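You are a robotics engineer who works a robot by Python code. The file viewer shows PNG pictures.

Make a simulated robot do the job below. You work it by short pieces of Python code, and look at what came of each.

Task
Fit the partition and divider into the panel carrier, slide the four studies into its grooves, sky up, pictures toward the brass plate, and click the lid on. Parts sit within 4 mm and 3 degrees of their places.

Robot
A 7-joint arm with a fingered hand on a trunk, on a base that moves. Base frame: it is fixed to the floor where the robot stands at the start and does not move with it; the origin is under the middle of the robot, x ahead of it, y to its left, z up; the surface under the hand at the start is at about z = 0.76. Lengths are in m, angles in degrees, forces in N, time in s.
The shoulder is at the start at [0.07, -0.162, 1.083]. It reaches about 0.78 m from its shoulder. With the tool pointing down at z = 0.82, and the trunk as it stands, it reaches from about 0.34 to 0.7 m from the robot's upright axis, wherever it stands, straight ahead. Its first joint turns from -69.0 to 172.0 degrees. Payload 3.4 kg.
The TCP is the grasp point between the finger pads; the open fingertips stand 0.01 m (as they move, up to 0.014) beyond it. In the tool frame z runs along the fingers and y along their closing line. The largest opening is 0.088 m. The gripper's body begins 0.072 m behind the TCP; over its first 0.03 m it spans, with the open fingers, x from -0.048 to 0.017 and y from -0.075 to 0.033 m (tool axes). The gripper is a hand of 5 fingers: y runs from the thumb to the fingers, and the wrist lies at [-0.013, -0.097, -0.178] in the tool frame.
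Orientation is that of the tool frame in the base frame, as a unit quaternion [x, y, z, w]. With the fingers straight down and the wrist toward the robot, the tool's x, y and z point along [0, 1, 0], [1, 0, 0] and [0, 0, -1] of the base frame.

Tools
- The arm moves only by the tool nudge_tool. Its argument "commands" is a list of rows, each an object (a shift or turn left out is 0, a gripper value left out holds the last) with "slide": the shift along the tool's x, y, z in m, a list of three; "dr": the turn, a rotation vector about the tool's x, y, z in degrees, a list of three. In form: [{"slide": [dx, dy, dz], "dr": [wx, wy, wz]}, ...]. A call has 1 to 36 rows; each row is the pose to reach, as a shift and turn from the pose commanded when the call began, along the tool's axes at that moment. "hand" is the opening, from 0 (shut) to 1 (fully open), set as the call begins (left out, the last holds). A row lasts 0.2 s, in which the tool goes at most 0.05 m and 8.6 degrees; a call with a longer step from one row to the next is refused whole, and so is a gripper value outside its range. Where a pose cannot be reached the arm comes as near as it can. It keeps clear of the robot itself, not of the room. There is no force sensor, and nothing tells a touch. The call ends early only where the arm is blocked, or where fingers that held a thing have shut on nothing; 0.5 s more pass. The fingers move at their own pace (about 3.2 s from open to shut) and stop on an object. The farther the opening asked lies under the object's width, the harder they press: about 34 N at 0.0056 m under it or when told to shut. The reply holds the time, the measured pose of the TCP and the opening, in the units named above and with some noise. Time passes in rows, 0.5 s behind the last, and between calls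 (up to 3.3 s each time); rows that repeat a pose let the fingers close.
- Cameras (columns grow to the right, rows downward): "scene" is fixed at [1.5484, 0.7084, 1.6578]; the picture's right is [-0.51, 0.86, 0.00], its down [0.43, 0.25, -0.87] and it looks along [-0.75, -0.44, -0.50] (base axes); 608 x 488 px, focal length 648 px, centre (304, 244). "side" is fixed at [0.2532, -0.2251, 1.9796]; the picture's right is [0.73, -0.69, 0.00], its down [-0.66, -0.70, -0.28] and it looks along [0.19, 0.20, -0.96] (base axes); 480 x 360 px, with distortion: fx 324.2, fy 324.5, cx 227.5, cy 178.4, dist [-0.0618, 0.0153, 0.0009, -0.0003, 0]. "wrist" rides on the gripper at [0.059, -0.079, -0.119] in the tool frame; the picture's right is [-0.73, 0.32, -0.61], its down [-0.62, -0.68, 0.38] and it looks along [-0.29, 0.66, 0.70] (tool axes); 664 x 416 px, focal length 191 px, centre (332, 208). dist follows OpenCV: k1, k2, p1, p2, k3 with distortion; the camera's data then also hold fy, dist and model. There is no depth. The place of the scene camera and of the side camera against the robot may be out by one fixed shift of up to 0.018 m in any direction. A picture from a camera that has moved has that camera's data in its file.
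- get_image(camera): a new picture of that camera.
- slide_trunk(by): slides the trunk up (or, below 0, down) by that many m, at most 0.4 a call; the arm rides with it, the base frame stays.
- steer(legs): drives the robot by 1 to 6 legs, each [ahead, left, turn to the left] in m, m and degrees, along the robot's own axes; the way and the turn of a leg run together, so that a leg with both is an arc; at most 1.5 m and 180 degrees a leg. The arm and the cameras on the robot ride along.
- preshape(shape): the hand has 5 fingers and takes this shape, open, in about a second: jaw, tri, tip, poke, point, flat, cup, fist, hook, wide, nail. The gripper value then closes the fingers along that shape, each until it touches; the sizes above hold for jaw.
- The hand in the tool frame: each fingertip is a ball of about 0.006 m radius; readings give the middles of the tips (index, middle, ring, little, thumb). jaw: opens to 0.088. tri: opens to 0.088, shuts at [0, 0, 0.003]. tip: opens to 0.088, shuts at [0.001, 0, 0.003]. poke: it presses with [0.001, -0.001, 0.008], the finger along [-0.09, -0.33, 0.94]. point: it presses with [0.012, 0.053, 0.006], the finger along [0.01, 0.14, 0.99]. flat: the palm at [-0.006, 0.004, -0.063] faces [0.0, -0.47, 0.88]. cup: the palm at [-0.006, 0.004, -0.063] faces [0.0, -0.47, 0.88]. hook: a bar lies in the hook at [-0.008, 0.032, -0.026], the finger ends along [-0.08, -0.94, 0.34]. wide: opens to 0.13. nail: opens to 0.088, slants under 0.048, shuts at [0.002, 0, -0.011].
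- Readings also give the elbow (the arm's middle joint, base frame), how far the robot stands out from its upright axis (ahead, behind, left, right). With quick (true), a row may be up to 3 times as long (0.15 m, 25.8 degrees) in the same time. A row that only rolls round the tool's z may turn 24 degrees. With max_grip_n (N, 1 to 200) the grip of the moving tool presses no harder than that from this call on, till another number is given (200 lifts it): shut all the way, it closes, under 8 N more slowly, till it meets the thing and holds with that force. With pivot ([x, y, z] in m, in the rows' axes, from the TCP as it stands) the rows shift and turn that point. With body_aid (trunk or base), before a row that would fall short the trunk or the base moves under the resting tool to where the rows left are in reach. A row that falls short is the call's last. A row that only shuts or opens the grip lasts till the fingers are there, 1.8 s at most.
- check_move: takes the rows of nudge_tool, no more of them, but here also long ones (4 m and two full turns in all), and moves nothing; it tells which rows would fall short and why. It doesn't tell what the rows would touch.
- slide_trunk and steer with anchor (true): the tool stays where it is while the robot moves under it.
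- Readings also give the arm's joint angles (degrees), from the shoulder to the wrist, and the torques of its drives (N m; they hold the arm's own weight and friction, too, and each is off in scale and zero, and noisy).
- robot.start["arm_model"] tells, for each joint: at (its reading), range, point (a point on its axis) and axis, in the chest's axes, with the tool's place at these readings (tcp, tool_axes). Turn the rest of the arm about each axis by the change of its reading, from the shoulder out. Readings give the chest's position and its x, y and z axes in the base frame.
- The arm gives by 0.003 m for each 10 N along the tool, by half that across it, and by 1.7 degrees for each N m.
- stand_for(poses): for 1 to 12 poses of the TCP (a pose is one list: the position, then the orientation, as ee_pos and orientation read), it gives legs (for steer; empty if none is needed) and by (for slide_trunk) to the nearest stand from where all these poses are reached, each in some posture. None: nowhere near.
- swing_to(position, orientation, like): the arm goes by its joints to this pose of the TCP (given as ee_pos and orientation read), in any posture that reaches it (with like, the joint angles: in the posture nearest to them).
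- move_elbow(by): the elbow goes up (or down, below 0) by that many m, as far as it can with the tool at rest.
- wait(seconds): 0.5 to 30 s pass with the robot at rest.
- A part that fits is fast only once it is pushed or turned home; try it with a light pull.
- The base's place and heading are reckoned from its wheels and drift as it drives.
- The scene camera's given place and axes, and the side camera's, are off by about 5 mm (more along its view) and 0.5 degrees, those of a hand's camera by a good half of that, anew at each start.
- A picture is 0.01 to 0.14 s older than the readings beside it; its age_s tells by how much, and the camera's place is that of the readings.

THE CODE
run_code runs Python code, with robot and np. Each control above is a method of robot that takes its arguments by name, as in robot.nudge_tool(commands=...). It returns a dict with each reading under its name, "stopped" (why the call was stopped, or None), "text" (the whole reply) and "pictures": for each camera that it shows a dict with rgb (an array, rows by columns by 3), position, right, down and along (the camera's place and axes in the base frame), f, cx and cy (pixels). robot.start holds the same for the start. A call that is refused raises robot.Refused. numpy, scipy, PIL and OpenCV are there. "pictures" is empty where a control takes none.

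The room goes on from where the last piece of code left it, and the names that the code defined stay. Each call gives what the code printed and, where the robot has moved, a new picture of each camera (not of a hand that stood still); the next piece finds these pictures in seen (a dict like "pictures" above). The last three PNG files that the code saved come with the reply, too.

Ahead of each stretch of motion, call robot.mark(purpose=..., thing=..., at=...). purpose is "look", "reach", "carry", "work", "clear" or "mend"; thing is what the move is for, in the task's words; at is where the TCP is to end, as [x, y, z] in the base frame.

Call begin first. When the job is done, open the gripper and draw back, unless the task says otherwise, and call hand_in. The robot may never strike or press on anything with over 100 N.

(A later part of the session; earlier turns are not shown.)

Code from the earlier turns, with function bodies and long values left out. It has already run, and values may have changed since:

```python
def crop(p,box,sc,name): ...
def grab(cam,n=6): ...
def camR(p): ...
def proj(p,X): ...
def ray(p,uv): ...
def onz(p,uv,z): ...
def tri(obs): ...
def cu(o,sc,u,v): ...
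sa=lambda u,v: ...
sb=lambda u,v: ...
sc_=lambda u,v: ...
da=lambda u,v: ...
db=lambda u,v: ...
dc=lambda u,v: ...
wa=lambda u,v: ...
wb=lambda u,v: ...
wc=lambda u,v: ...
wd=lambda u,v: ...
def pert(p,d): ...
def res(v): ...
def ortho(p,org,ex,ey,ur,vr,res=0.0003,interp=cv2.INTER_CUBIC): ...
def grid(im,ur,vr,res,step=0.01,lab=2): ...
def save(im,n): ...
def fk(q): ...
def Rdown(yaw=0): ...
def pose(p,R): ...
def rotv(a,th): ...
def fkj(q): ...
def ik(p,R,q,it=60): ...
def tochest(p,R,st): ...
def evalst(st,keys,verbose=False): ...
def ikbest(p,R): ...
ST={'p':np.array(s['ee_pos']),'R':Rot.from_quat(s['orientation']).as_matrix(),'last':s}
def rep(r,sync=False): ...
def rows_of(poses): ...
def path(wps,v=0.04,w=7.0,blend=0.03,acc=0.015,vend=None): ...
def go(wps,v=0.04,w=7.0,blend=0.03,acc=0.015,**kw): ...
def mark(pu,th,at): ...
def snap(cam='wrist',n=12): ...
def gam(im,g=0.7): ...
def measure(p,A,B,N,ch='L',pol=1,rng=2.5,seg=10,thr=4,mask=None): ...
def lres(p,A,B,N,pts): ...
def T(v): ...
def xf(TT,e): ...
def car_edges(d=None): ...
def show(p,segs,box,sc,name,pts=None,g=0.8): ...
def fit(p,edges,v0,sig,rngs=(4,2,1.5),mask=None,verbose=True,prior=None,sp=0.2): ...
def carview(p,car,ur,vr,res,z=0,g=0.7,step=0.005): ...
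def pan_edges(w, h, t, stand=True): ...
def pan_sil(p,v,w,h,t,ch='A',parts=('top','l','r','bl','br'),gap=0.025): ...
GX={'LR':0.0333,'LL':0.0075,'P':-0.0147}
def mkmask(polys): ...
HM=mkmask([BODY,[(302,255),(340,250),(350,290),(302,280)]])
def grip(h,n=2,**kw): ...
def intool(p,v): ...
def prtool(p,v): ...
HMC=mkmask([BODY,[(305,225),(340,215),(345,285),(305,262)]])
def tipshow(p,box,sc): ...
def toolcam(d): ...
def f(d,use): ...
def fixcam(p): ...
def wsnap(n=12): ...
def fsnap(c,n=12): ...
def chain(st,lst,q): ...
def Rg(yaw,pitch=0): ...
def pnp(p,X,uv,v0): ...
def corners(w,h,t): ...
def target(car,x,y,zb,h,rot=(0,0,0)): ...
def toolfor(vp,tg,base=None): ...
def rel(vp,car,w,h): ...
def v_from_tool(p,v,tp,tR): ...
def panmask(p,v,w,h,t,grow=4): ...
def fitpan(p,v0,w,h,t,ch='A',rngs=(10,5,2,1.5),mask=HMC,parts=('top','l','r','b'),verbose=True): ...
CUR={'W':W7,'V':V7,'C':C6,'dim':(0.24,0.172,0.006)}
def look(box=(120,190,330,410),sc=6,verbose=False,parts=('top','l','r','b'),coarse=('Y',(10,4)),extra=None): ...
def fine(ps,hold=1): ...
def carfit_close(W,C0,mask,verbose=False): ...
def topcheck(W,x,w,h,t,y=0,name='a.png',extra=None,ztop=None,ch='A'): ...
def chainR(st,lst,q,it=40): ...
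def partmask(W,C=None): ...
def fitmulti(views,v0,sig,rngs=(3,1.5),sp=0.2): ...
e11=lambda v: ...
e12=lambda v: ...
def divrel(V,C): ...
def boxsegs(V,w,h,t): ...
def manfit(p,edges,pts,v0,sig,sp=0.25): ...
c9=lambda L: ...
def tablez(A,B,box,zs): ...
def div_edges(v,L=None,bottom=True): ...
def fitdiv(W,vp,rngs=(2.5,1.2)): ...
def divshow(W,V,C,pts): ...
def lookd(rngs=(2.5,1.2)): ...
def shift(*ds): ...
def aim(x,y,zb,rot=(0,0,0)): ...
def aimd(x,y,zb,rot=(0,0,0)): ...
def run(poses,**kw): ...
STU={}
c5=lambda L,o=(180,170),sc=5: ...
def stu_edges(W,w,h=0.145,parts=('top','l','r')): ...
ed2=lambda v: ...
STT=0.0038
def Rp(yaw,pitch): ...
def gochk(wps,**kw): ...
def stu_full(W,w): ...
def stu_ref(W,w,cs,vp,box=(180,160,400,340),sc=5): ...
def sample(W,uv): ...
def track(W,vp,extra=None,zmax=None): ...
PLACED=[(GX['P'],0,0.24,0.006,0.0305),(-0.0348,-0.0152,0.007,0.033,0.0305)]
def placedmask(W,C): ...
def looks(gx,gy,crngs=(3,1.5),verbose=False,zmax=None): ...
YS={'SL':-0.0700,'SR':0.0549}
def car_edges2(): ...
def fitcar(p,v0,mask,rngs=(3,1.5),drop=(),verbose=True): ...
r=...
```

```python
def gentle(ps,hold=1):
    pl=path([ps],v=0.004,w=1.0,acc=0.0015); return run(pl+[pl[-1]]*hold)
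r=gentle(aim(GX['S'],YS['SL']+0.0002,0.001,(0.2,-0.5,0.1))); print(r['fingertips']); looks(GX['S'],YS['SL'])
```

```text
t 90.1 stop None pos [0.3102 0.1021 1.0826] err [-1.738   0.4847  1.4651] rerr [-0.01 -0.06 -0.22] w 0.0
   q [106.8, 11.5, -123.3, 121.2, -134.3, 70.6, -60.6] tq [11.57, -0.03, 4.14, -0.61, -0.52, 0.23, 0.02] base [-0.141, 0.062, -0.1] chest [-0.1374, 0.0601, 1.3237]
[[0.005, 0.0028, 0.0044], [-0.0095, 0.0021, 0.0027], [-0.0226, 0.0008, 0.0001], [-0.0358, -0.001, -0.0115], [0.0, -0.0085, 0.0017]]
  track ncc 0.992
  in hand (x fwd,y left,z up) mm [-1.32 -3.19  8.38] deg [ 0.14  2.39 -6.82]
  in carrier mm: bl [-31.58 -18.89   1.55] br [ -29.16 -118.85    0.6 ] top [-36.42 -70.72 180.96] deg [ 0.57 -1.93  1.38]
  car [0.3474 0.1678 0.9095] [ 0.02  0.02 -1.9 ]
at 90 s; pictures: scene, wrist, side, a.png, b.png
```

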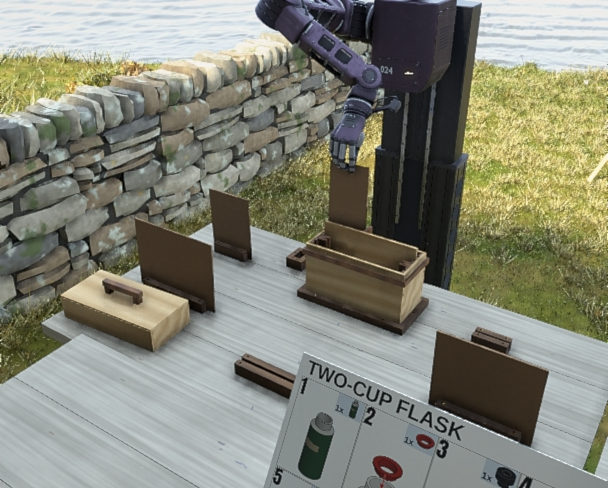

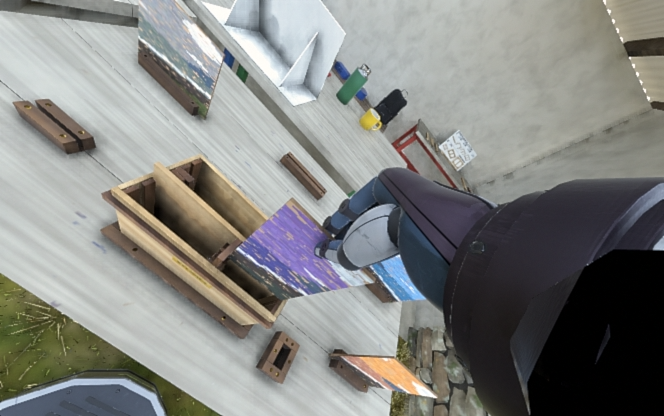

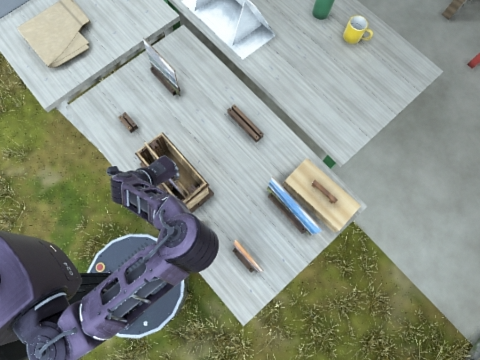

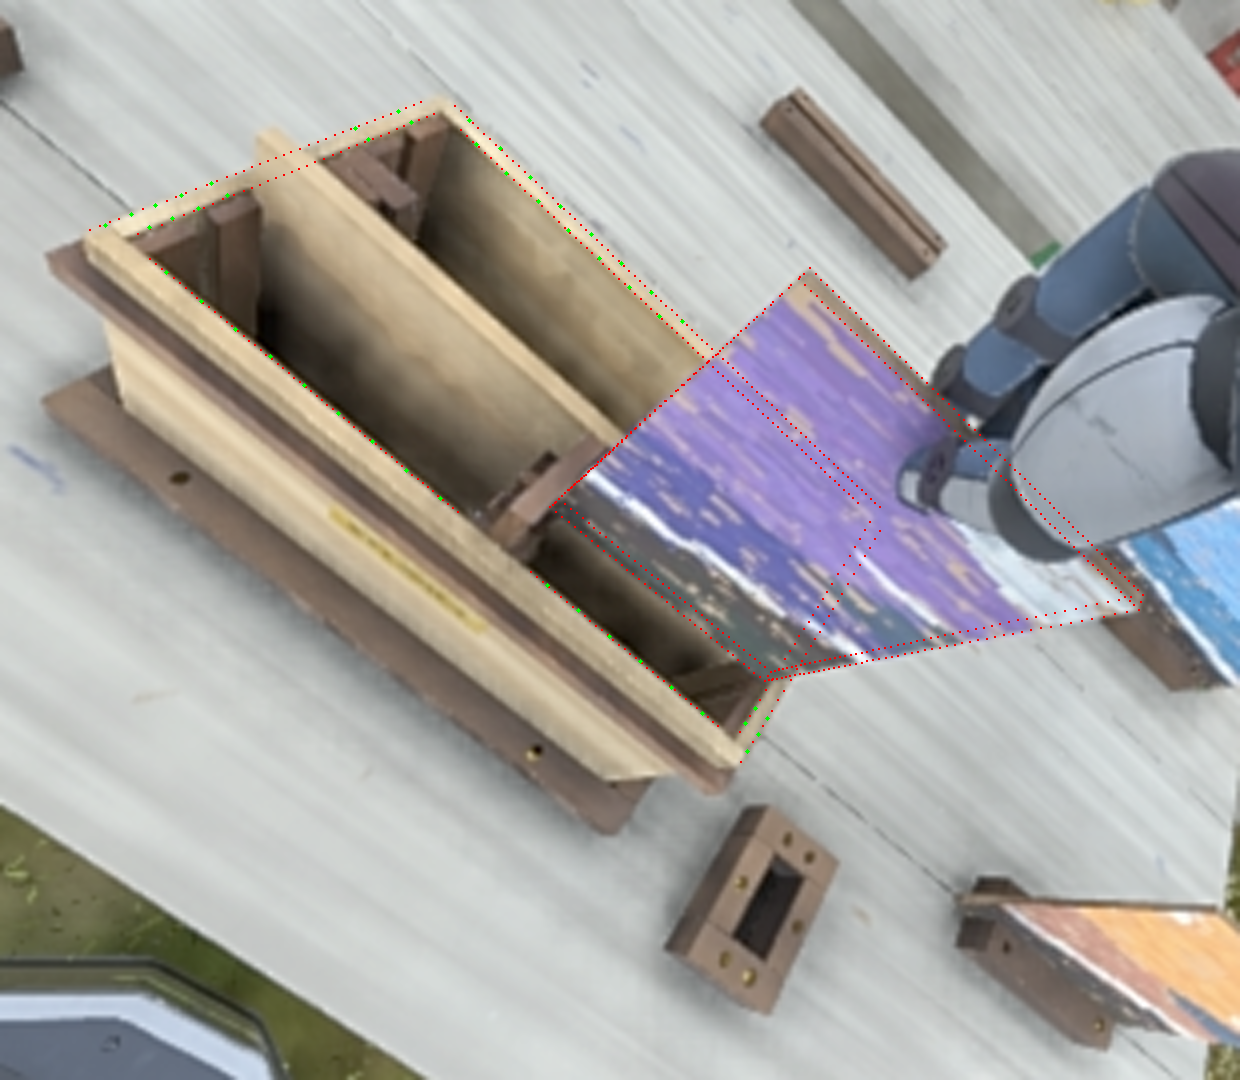

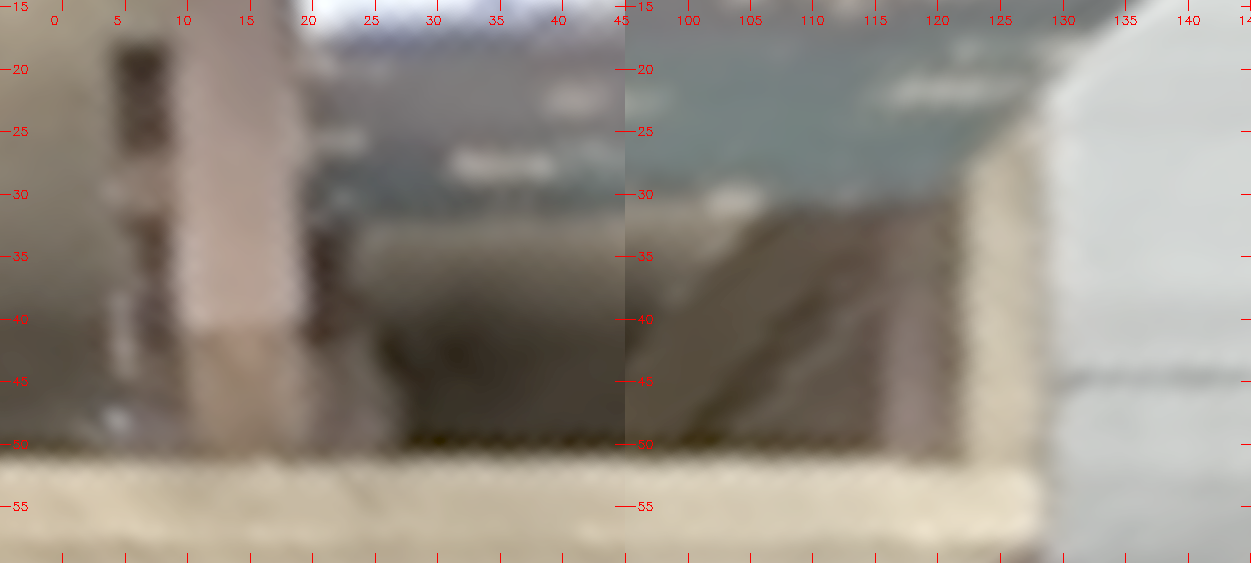

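```python
a=aim(GX['S']+0.0003,YS['SL']+0.0003,0.0,(0.2,-1.9,0.1)); b=aim(GX['S']+0.0001,YS['SL']+0.0003,-0.0036,(0.2,-1.9,0.1))
r=run([a,b]); print(r['fingertips']); looks(GX['S'],YS['SL'])
```

```text
t 90.9 stop None pos [0.3079 0.1037 1.077 ] err [-0.1104  1.6432  0.5452] rerr [ 0.08 -0.43 -0.17] w 0.0
   q [106.1, 10.5, -123.4, 121.4, -134.3, 72.5, -58.9] tq [11.57, 0.8, 4.2, -0.65, -0.48, 0.26, 0.02] base [-0.141, 0.062, -0.1] chest [-0.1372, 0.0599, 1.3237]
[[0.005, 0.0028, 0.0044], [-0.0095, 0.0021, 0.0027], [-0.0226, 0.0008, 0.0001], [-0.0358, -0.001, -0.0115], [0.0, -0.0085, 0.0017]]
  track ncc 0.99
  in hand (x fwd,y left,z up) mm [-1.25 -3.38  8.38] deg [-0.29  2.44 -7.86]
  in carrier mm: bl [-32.98 -20.73  -3.44] br [ -34.61 -120.72   -3.25] top [-40.34 -70.27 176.54] deg [-0.13 -2.09 -0.93]
  car [0.3488 0.1685 0.9088] [ 0.01 -0.07 -1.93]
at 91 s; pictures: scene, wrist, side, a.png, b.png
```

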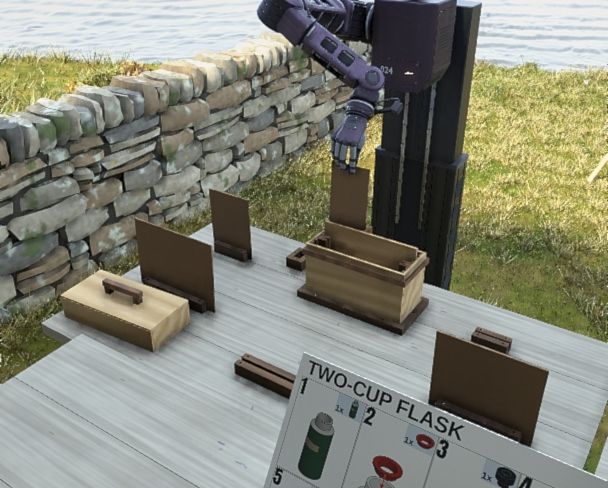

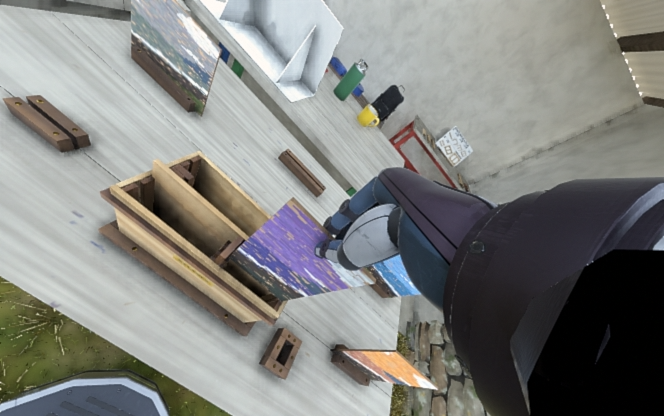

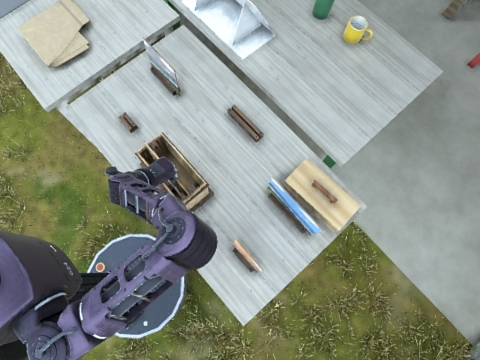

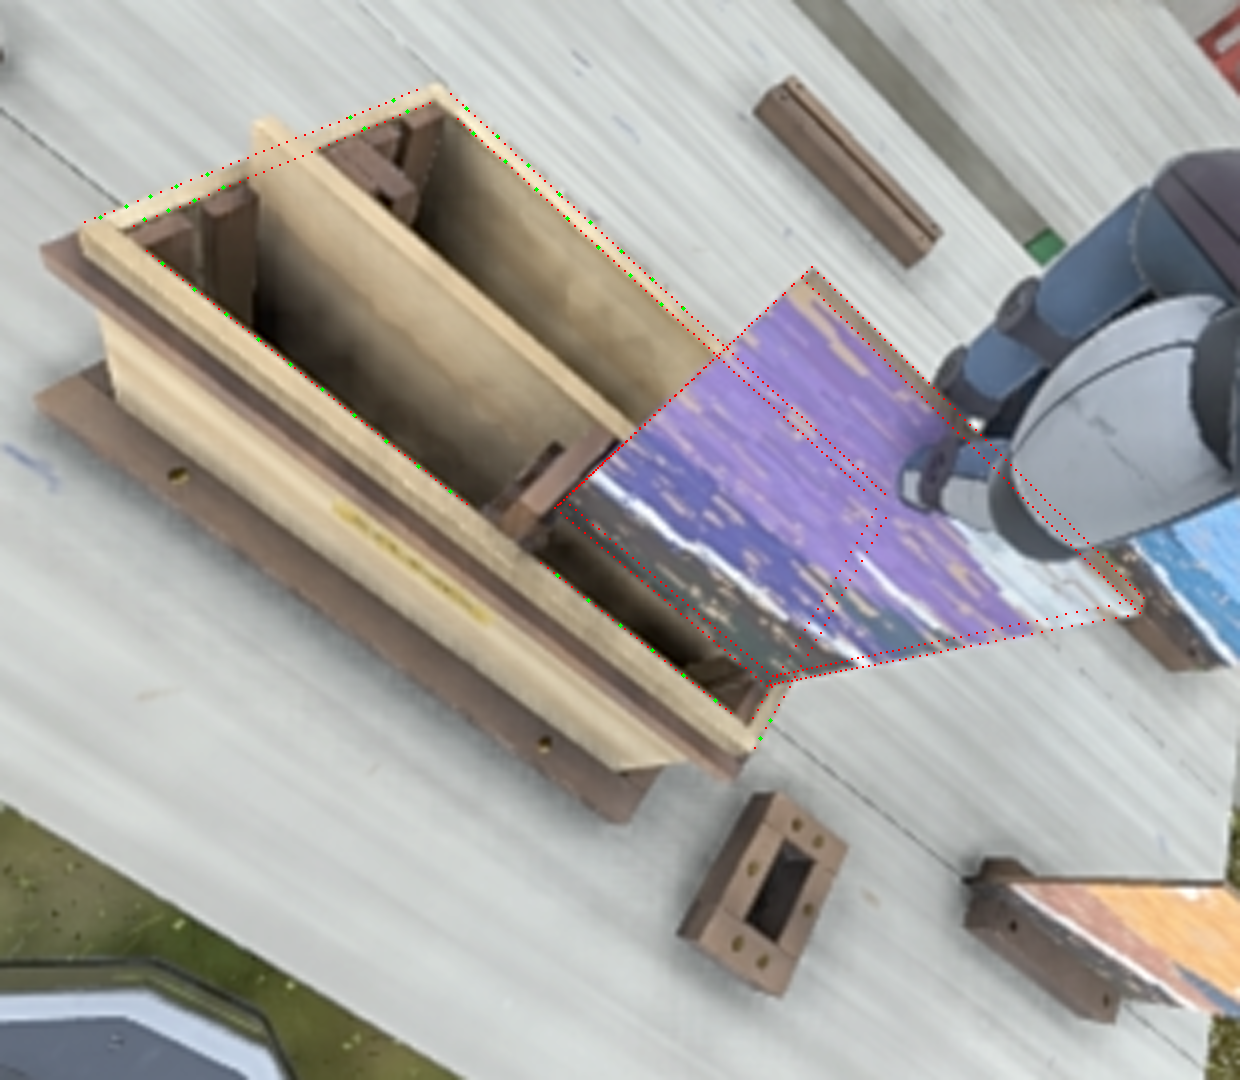

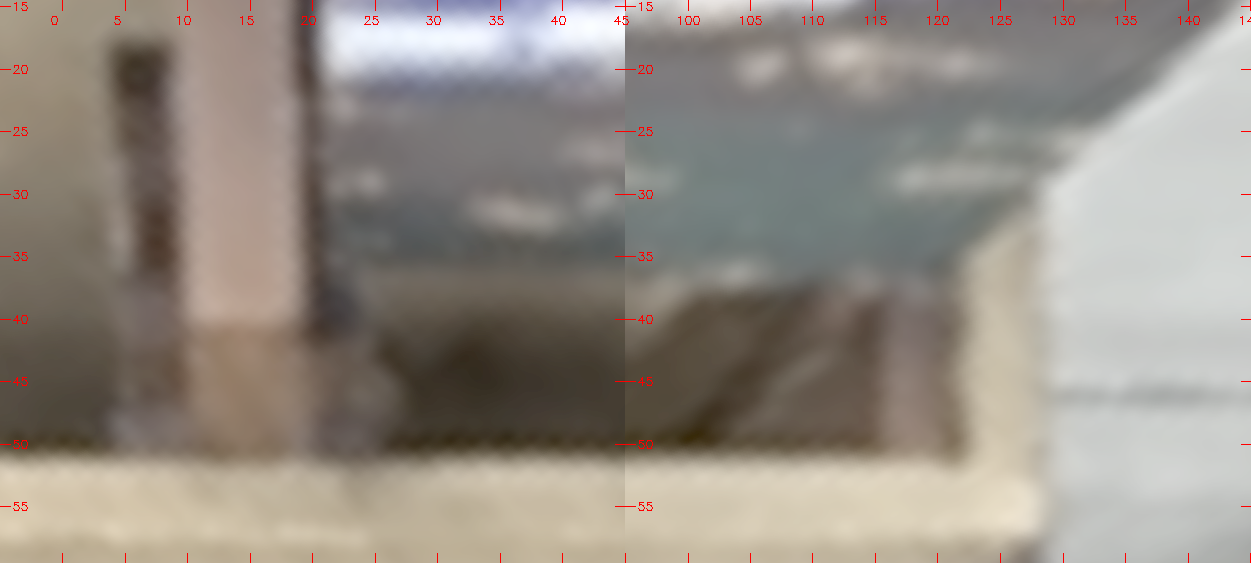

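```python
a=aim(GX['S']-0.0001,YS['SL']-0.0002,-0.0036,(0.0,-1.9,-0.1)); b=aim(GX['S']-0.0001,YS['SL']-0.0001,-0.0055,(0.0,-1.8,-0.1)); c=aim(GX['S']-0.0001,YS['SL']-0.0001,-0.008,(0.0,-1.7,-0.1))
r=run([a,b,c]); print(r['fingertips']); looks(GX['S'],YS['SL'],zmax=0.17)
```

```text
t 91.9 stop None pos [0.3081 0.1037 1.0713] err [-0.4383  1.4047 -0.5955] rerr [-0.18 -0.16 -0.2 ] w 0.0
   q [105.6, 10.6, -123.7, 121.0, -134.7, 71.5, -59.7] tq [12.08, 0.88, 4.23, -0.34, -0.42, 0.33, 0.06] base [-0.141, 0.062, -0.1] chest [-0.1372, 0.06, 1.3237]
[[0.005, 0.0028, 0.0044], [-0.0095, 0.0021, 0.0027], [-0.0226, 0.0008, 0.0001], [-0.0358, -0.001, -0.0115], [0.0, -0.0085, 0.0017]]
  track ncc 0.994
  in hand (x fwd,y left,z up) mm [-1.17 -3.35  8.15] deg [ 0.17  2.12 -7.08]
  in carrier mm: bl [-34.62 -19.63  -8.17] br [ -33.44 -119.63   -8.49] top [-39.86 -70.28 171.57] deg [ 0.2  -1.86  0.67]
  car [0.3486 0.1683 0.9082] [-0.01  0.01 -1.91]
at 92 s; pictures: scene, wrist, side, a.png, b.png
```

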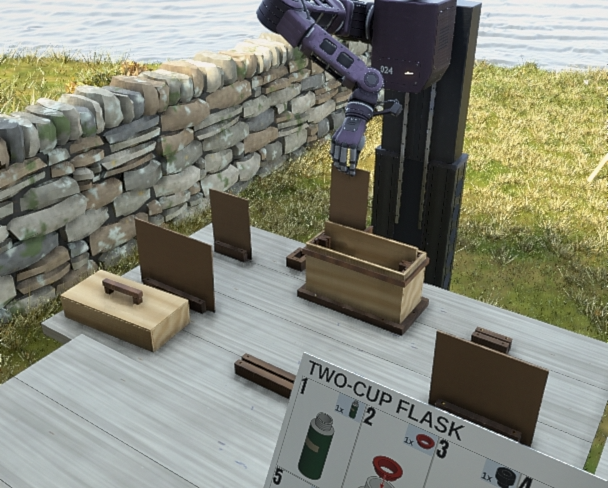

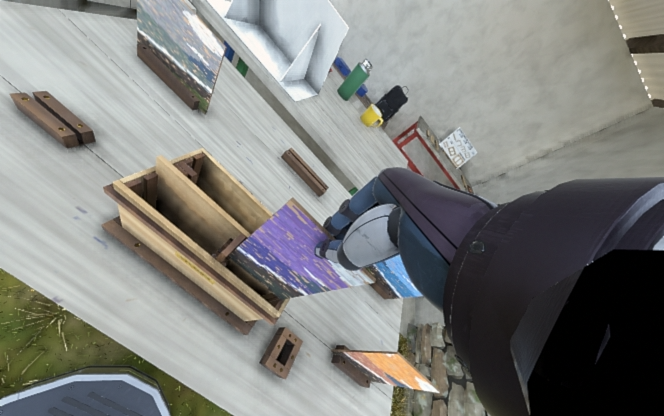

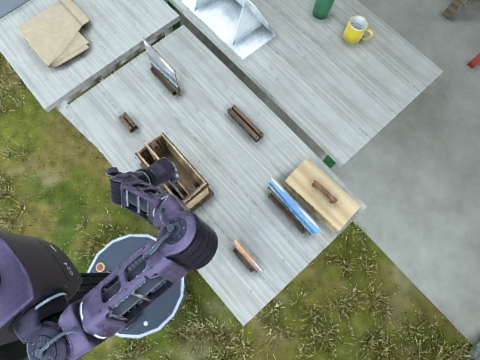

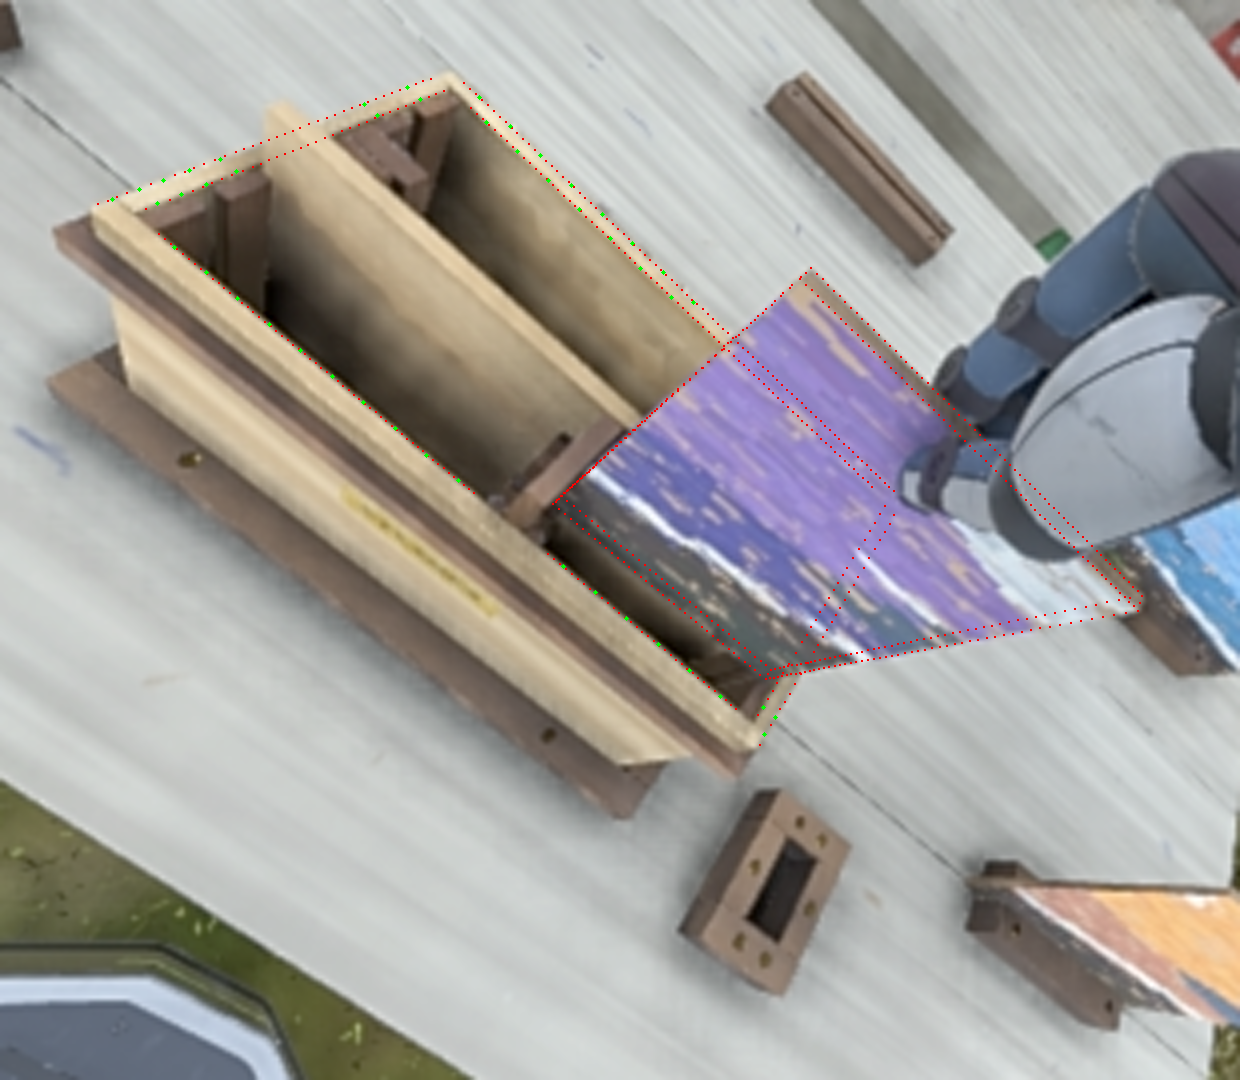

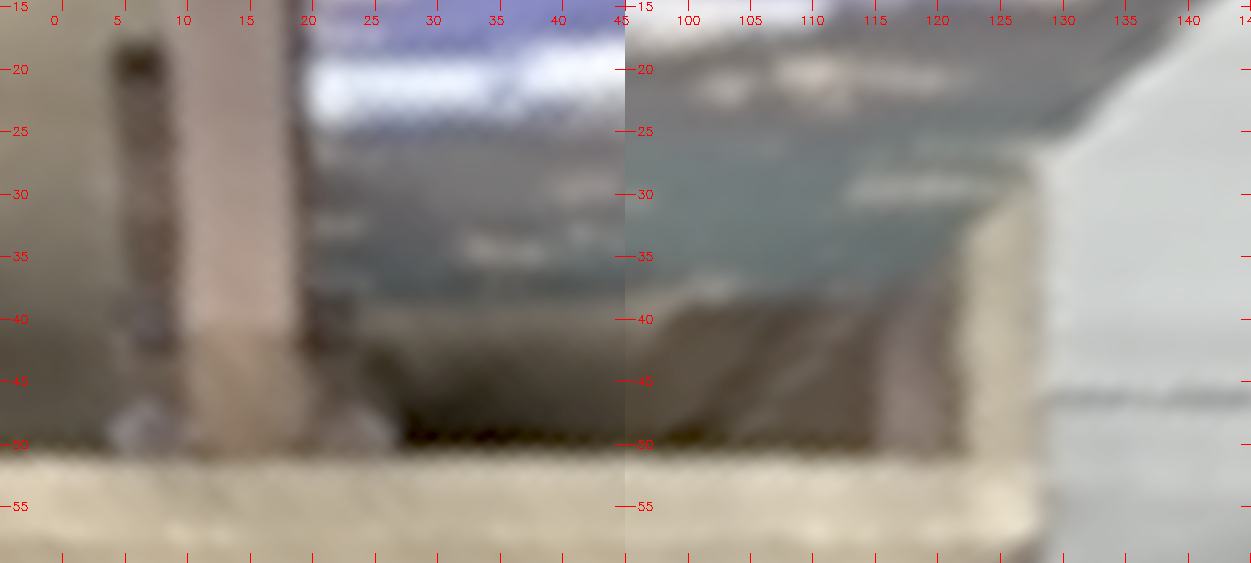

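```python
mark('carry','violet study',aim(-0.0343,YS['SL'],-0.138)[0])
r=go([aim(-0.0343,YS['SL'],-0.03,(0,0,0.3))],v=0.01,acc=0.004)
r=rep(robot.slide_trunk(by=-0.105),sync=True)
def lookdeep(name='a.png'):
    W=wsnap(); w,h,t=CUR['dim']; vp=v_from_tool(CUR['W'],CUR['V'],W['tp'],W['tR'])
    zt=vp[2]-CUR['C'][2]
    V=track(W,vp,zmax=zt); prtool(W,V)
    C,M,E=fitcar(W,CUR['C'],panmask(W,V,w,zt,t)|HMC|placedmask(W,CUR['C']),rngs=(4,2),verbose=False); rel(V,C,w,h); print('  car',C[:3],np.degrees(C[3:]).round(2))
    show(W,boxsegs(V,w,zt,t)+E,(60,50,460,416),3,name,np.vstack(list(M.values())))
    CUR.update(W=W,V=V,C=np.r_[C[:3],0,0,C[5]])
lookdeep(); S24=fsnap('S'); crop(gam(S24['rgb']),(300,170,420,280),9,'b.png')
```

```text
t 93.2 stop None pos [0.3137 0.1035 1.0509] err [-0.1261  1.1699  0.6713] rerr [-0.14 -0.06 -0.23] w 0.0
   q [102.7, 10.2, -124.9, 117.4, -135.1, 69.1, -61.0] tq [12.55, -0.04, 4.14, -0.41, -0.38, 0.21, -0.02] base [-0.141, 0.062, -0.1] chest [-0.1373, 0.06, 1.3237]
t 95.2 stop None pos [0.3139 0.1026 0.946 ] err [   0.0739    0.2699 -104.2287] rerr [-0.14 -0.06 -0.23] w 0.0
   q [103.2, 10.2, -125.0, 117.6, -134.9, 68.9, -60.9] tq [11.42, -0.09, 3.89, -0.78, -0.52, 0.18, 0.08] base [-0.141, 0.062, -0.1] chest [-0.1367, 0.0593, 1.2165]
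  track ncc 0.836
  in hand (x fwd,y left,z up) mm [ 7.01 -6.3  -3.41] deg [ -4.64   5.5  -11.95]
  in carrier mm: bl [ -32.4   -37.33 -149.05] br [ -40.12 -136.65 -140.26] top [-25.38 -71.98  34.39] deg [-4.92  3.28 -4.57]
  car [0.3488 0.1681 0.9087] [ 0.   -0.11 -1.96]
at 95 s; pictures: scene, wrist, side, a.png, b.png
```

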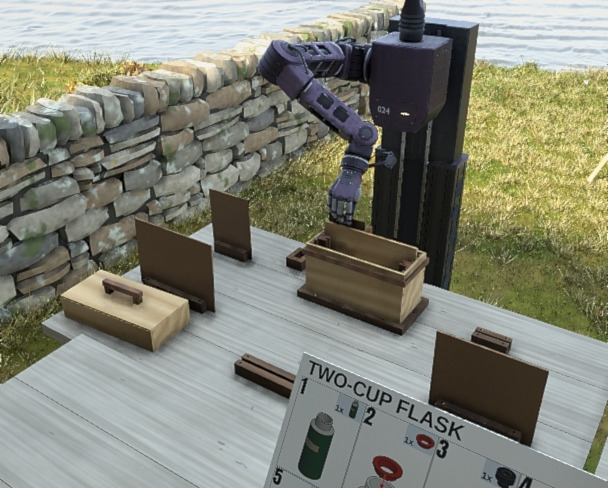

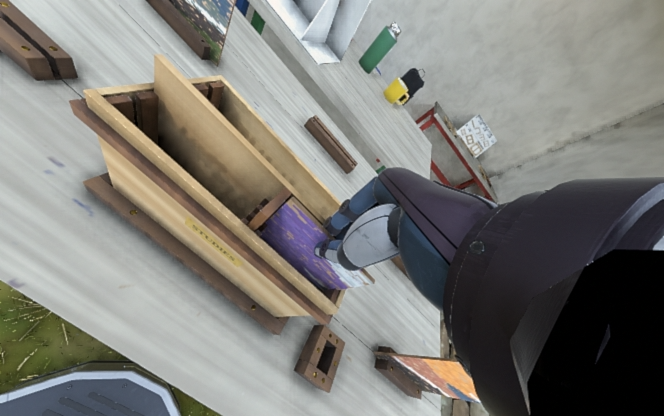

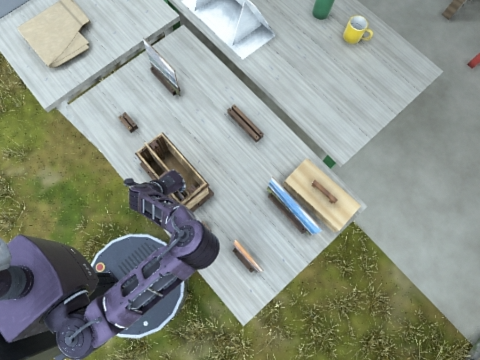

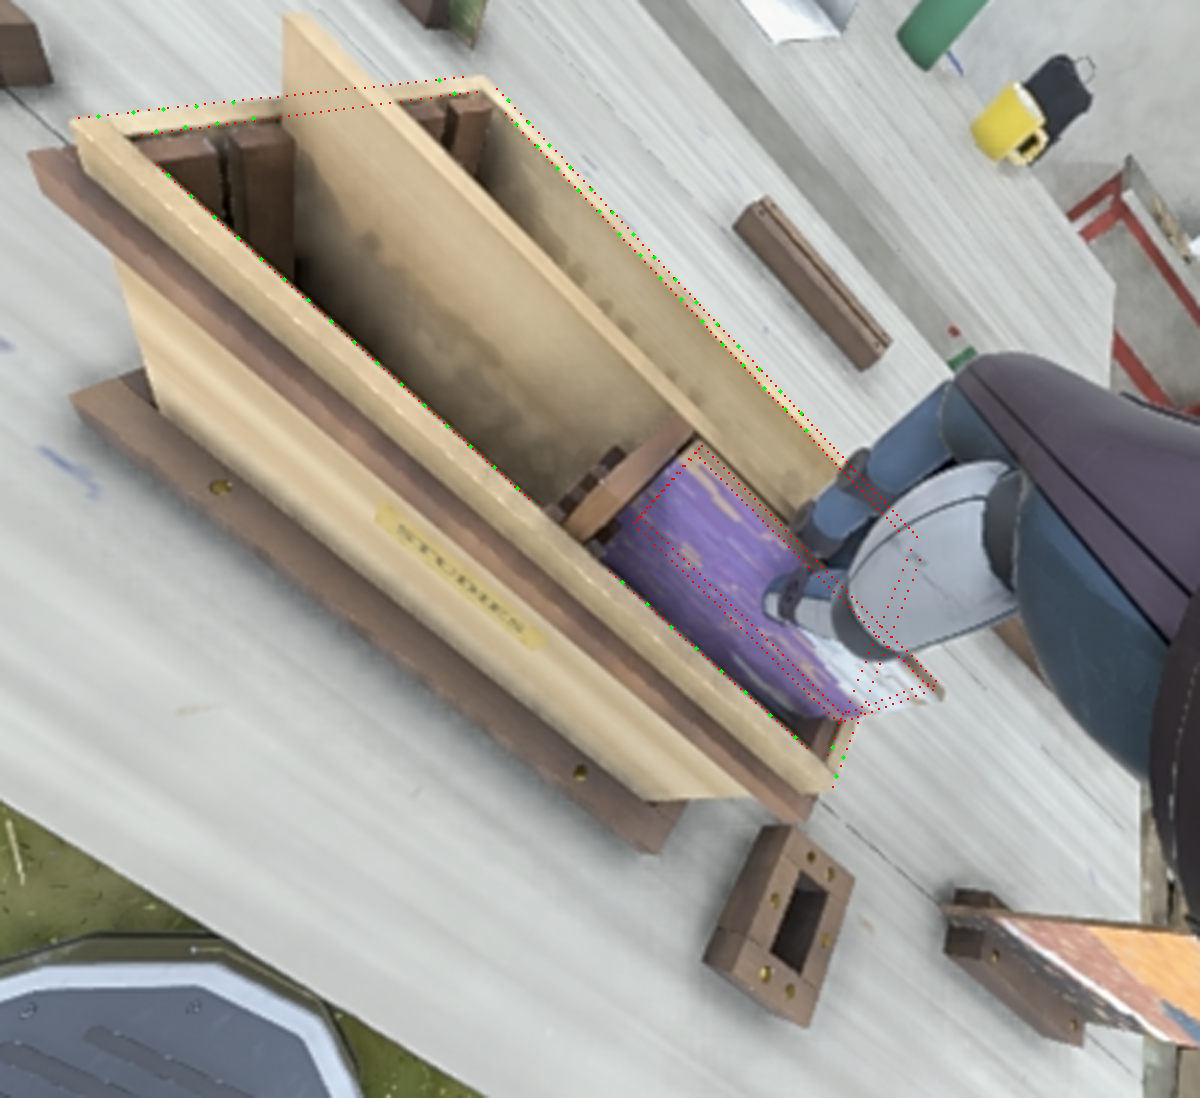

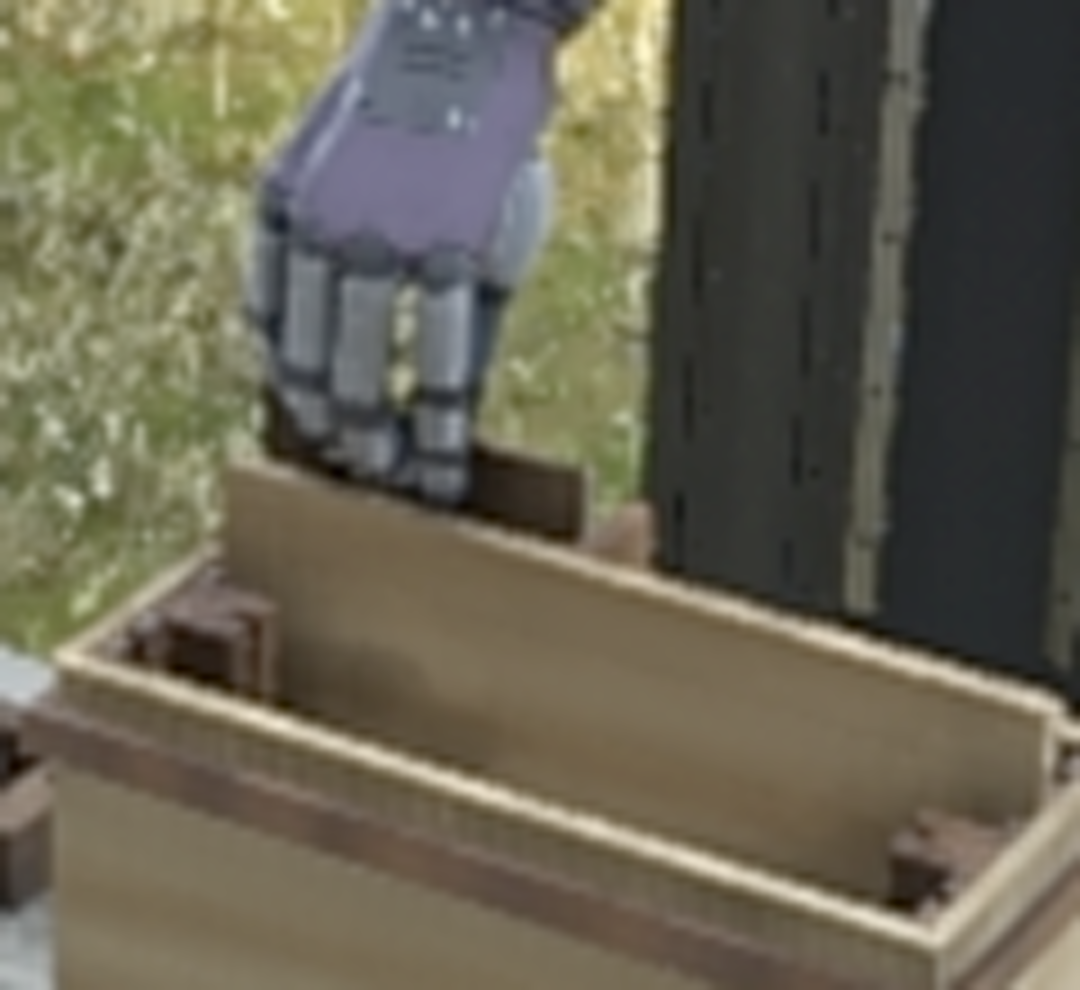

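```python
r=run(shift((0,0,-3),(0,0,-5.5)))
mark('clear','violet study',[0.325,0.05,0.99])
def release(to,R=None,hand=0.15):
    pl=shift((-0.3,0,0),(-1,0,0.2),(-2.5,0,1),(-3.5,0,5),(-4,0,14))
    p0,R0=ST['p'],ST['R']; ST['p'],ST['R']=pl[-1]
    pl+=path([(pl[-1][0]+[0,0,0.025],None),(to,R)],v=0.03,acc=0.02,blend=0.015); ST['p'],ST['R']=p0,R0
    return run(pl,hand=hand)
r=release([0.325,0.05,0.99],Rp(1,-4))
def seated(W,items,box=(60,50,460,416),sc=3):
    C,M,E=fitcar(W,CUR['C'],HM|HMC|placedmask(W,CUR['C']),rngs=(4,2),verbose=False); print('  car',C[:3],np.degrees(C[3:]).round(2)); sg=[]
    for x,y,w,t,z in items: sg+=boxsegs(np.r_[target(C,x,y,0,z)[0],C[3:]],w,0.0001,t)
    show(W,sg,box,sc,'a.png'); CUR['C']=np.r_[C[:3],0,0,C[5]]
PLACED.append((GX['S'],YS['SL'],0.1,STT,0.0384))
W25=wsnap(); seated(W25,PLACED,(60,50,360,350),4)
```

```text
t 96.1 stop None pos [0.3122 0.102  0.9408] err [-1.7 -0.6  0.3] rerr [0. 0. 0.] w 0.0
   q [102.4, 9.9, -125.4, 117.2, -135.7, 69.0, -60.5] tq [11.05, -0.28, 3.94, -0.4, -0.34, 0.09, 0.04] base [-0.141, 0.062, -0.1] chest [-0.1367, 0.0592, 1.2166]
t 99.1 stop None pos [0.3233 0.0509 0.989 ] err [-1.7  0.9 -1. ] rerr [ 0.13 -0.21 -0.1 ] w 0.0153
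   q [109.7, 20.0, -124.7, 124.5, -133.2, 70.4, -62.0] tq [11.8, -0.26, 3.8, -0.94, -0.35, 0.16, -0.04] base [-0.141, 0.062, -0.1] chest [-0.1367, 0.059, 1.2166]
  car [0.3474 0.1685 0.9087] [-0.02 -0.04 -1.89]
at 99 s; pictures: scene, wrist, side, a.png
```

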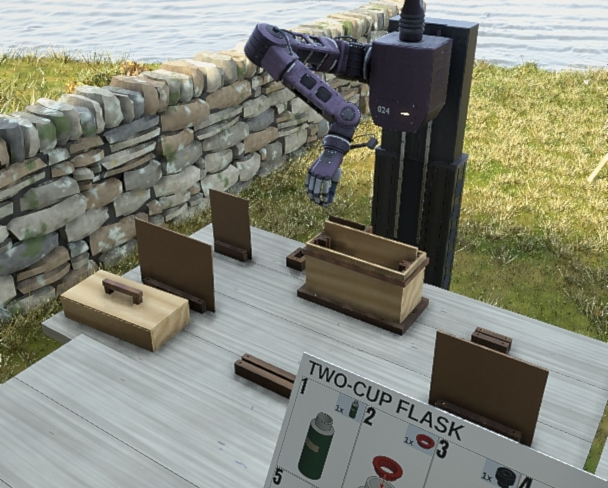

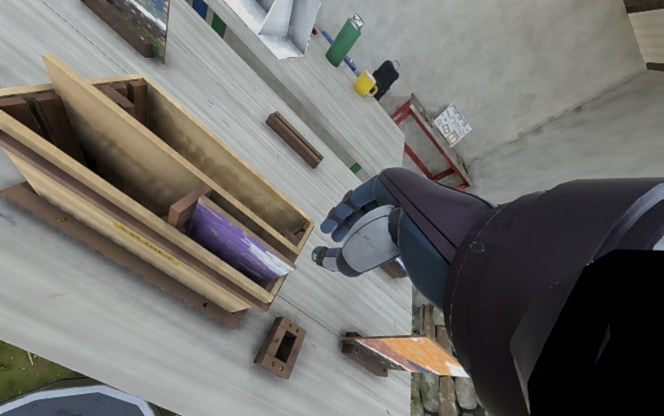

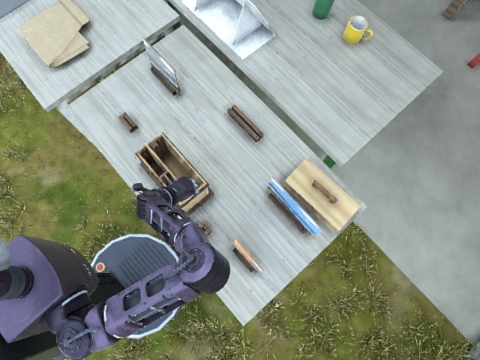

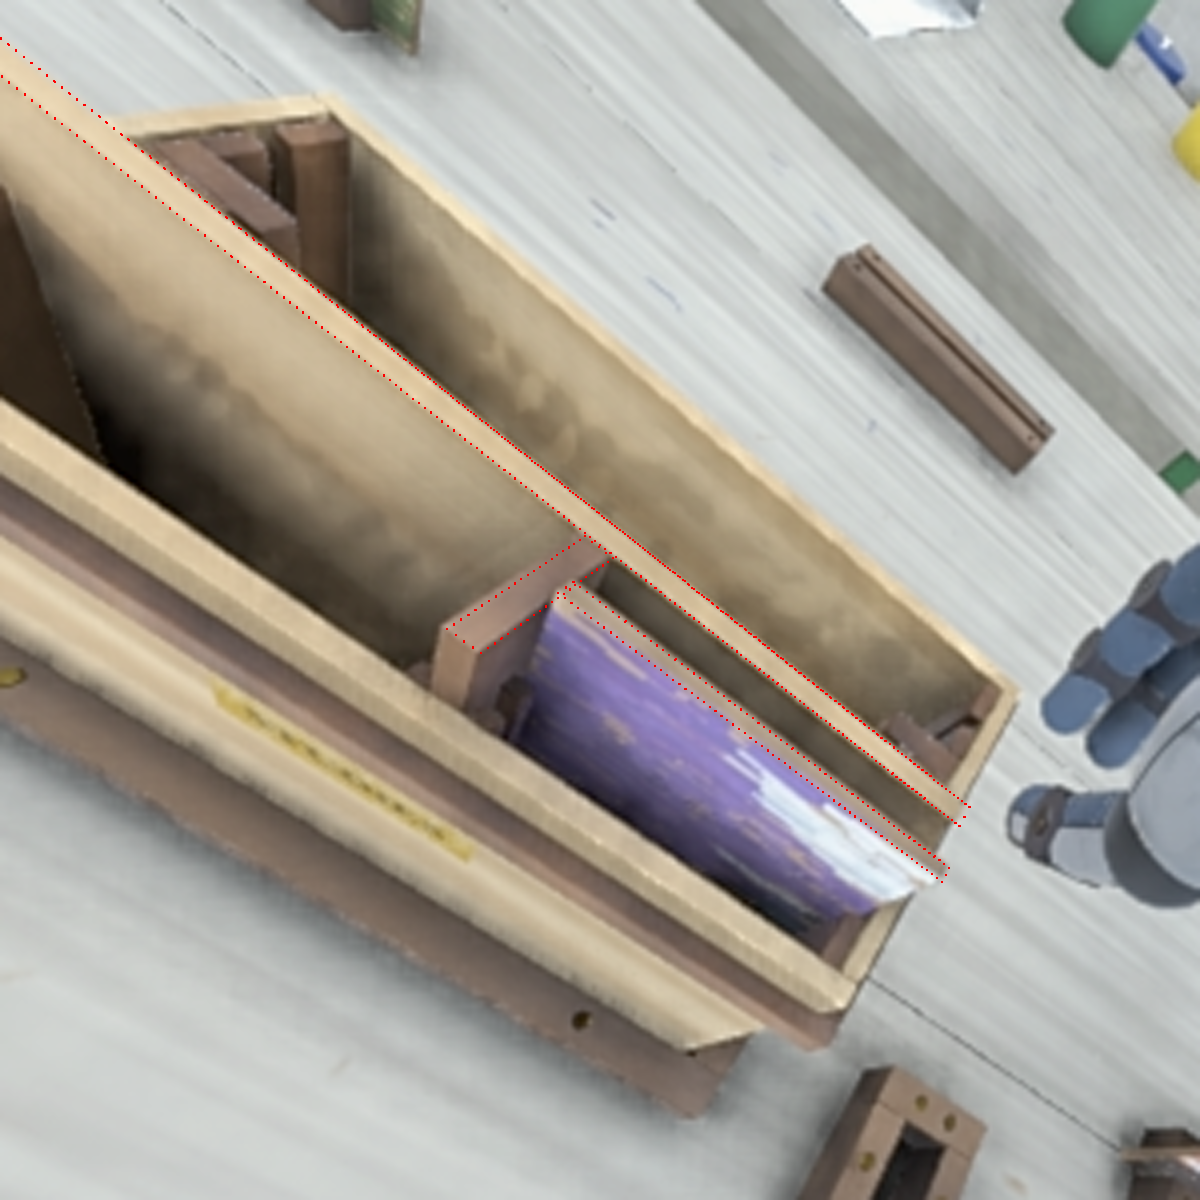

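```python
v,MM=fitmulti([(W25,lambda v:pan_sil(W25,v,0.13,0.15,STT,parts=('top','l','r')),None)],STU['SR'],[.005,.005,.001,.002,.04,.01],rngs=(5,2,1.5)); STU['SR']=v
bx=(T(v)[1]@[0,0,-0.18]+v[:3]); print(bx)
mark('reach','orange study',[bx[0],v[1],0.93])
r=gochk([([bx[0],v[1]+0.002,0.975],Rp(0,-5))],hand=0.35)
W26=wsnap()
def prefit(W,k,w,box=(150,150,430,370),sc=4):
    ed=stu_edges(W,w); ed2=lambda v:dict(ed(v),top=ed(v)['top'][:3]+('B',1))
    v0=STU[k].copy(); v0[2]=0.9433
    v,MM=fitmulti([(W,ed2,HM)],v0,[.004,.004,.001,.002,.04,.015],rngs=(7,3,1.5)); STU[k]=v
    b=T(v)[1]@[0,0,-0.18]+v[:3]; print('foot',b)
    show(W,boxsegs(v,w,0.18,STT),box,sc,'a.png',np.vstack(list(MM[0].values()))); return v,b
v,b=prefit(W26,'SR',0.13)
```

```text
top n5 -0.08/0.55; l n7 -0.02/0.07; r n9 0.01/0.29
  pos [ 0.3385 -0.235   0.9431] zyx [-2.03  1.53 -0.02] extra [] sd [0.57 1.75 0.9  1.98 2.08 2.33]
[ 0.3337 -0.2349  0.7631]
t 101.6 stop None pos [ 0.3316 -0.2331  0.9735] err [-2.103  -0.0563 -1.5   ] rerr [ 0.23 -0.27  0.33] w 0.032
   q [103.5, 78.0, -121.6, 121.9, -137.2, 47.2, -114.9] tq [7.31, -2.34, 5.03, 0.21, -0.3, -0.24, 0.02] base [-0.141, 0.062, -0.1] chest [-0.1375, 0.0595, 1.2173]
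  top n9 -0.06/0.03; l n7 -0.00/0.10; r n6 0.04/0.15; topf n8 0.08/0.08
  pos [ 0.3379 -0.2334  0.9428] zyx [-1.88  1.67  0.05] extra [] sd [0.32 0.12 0.5  1.45 4.   3.01]
foot [ 0.3327 -0.2331  0.7629]
at 102 s; pictures: scene, wrist, side, a.png
```

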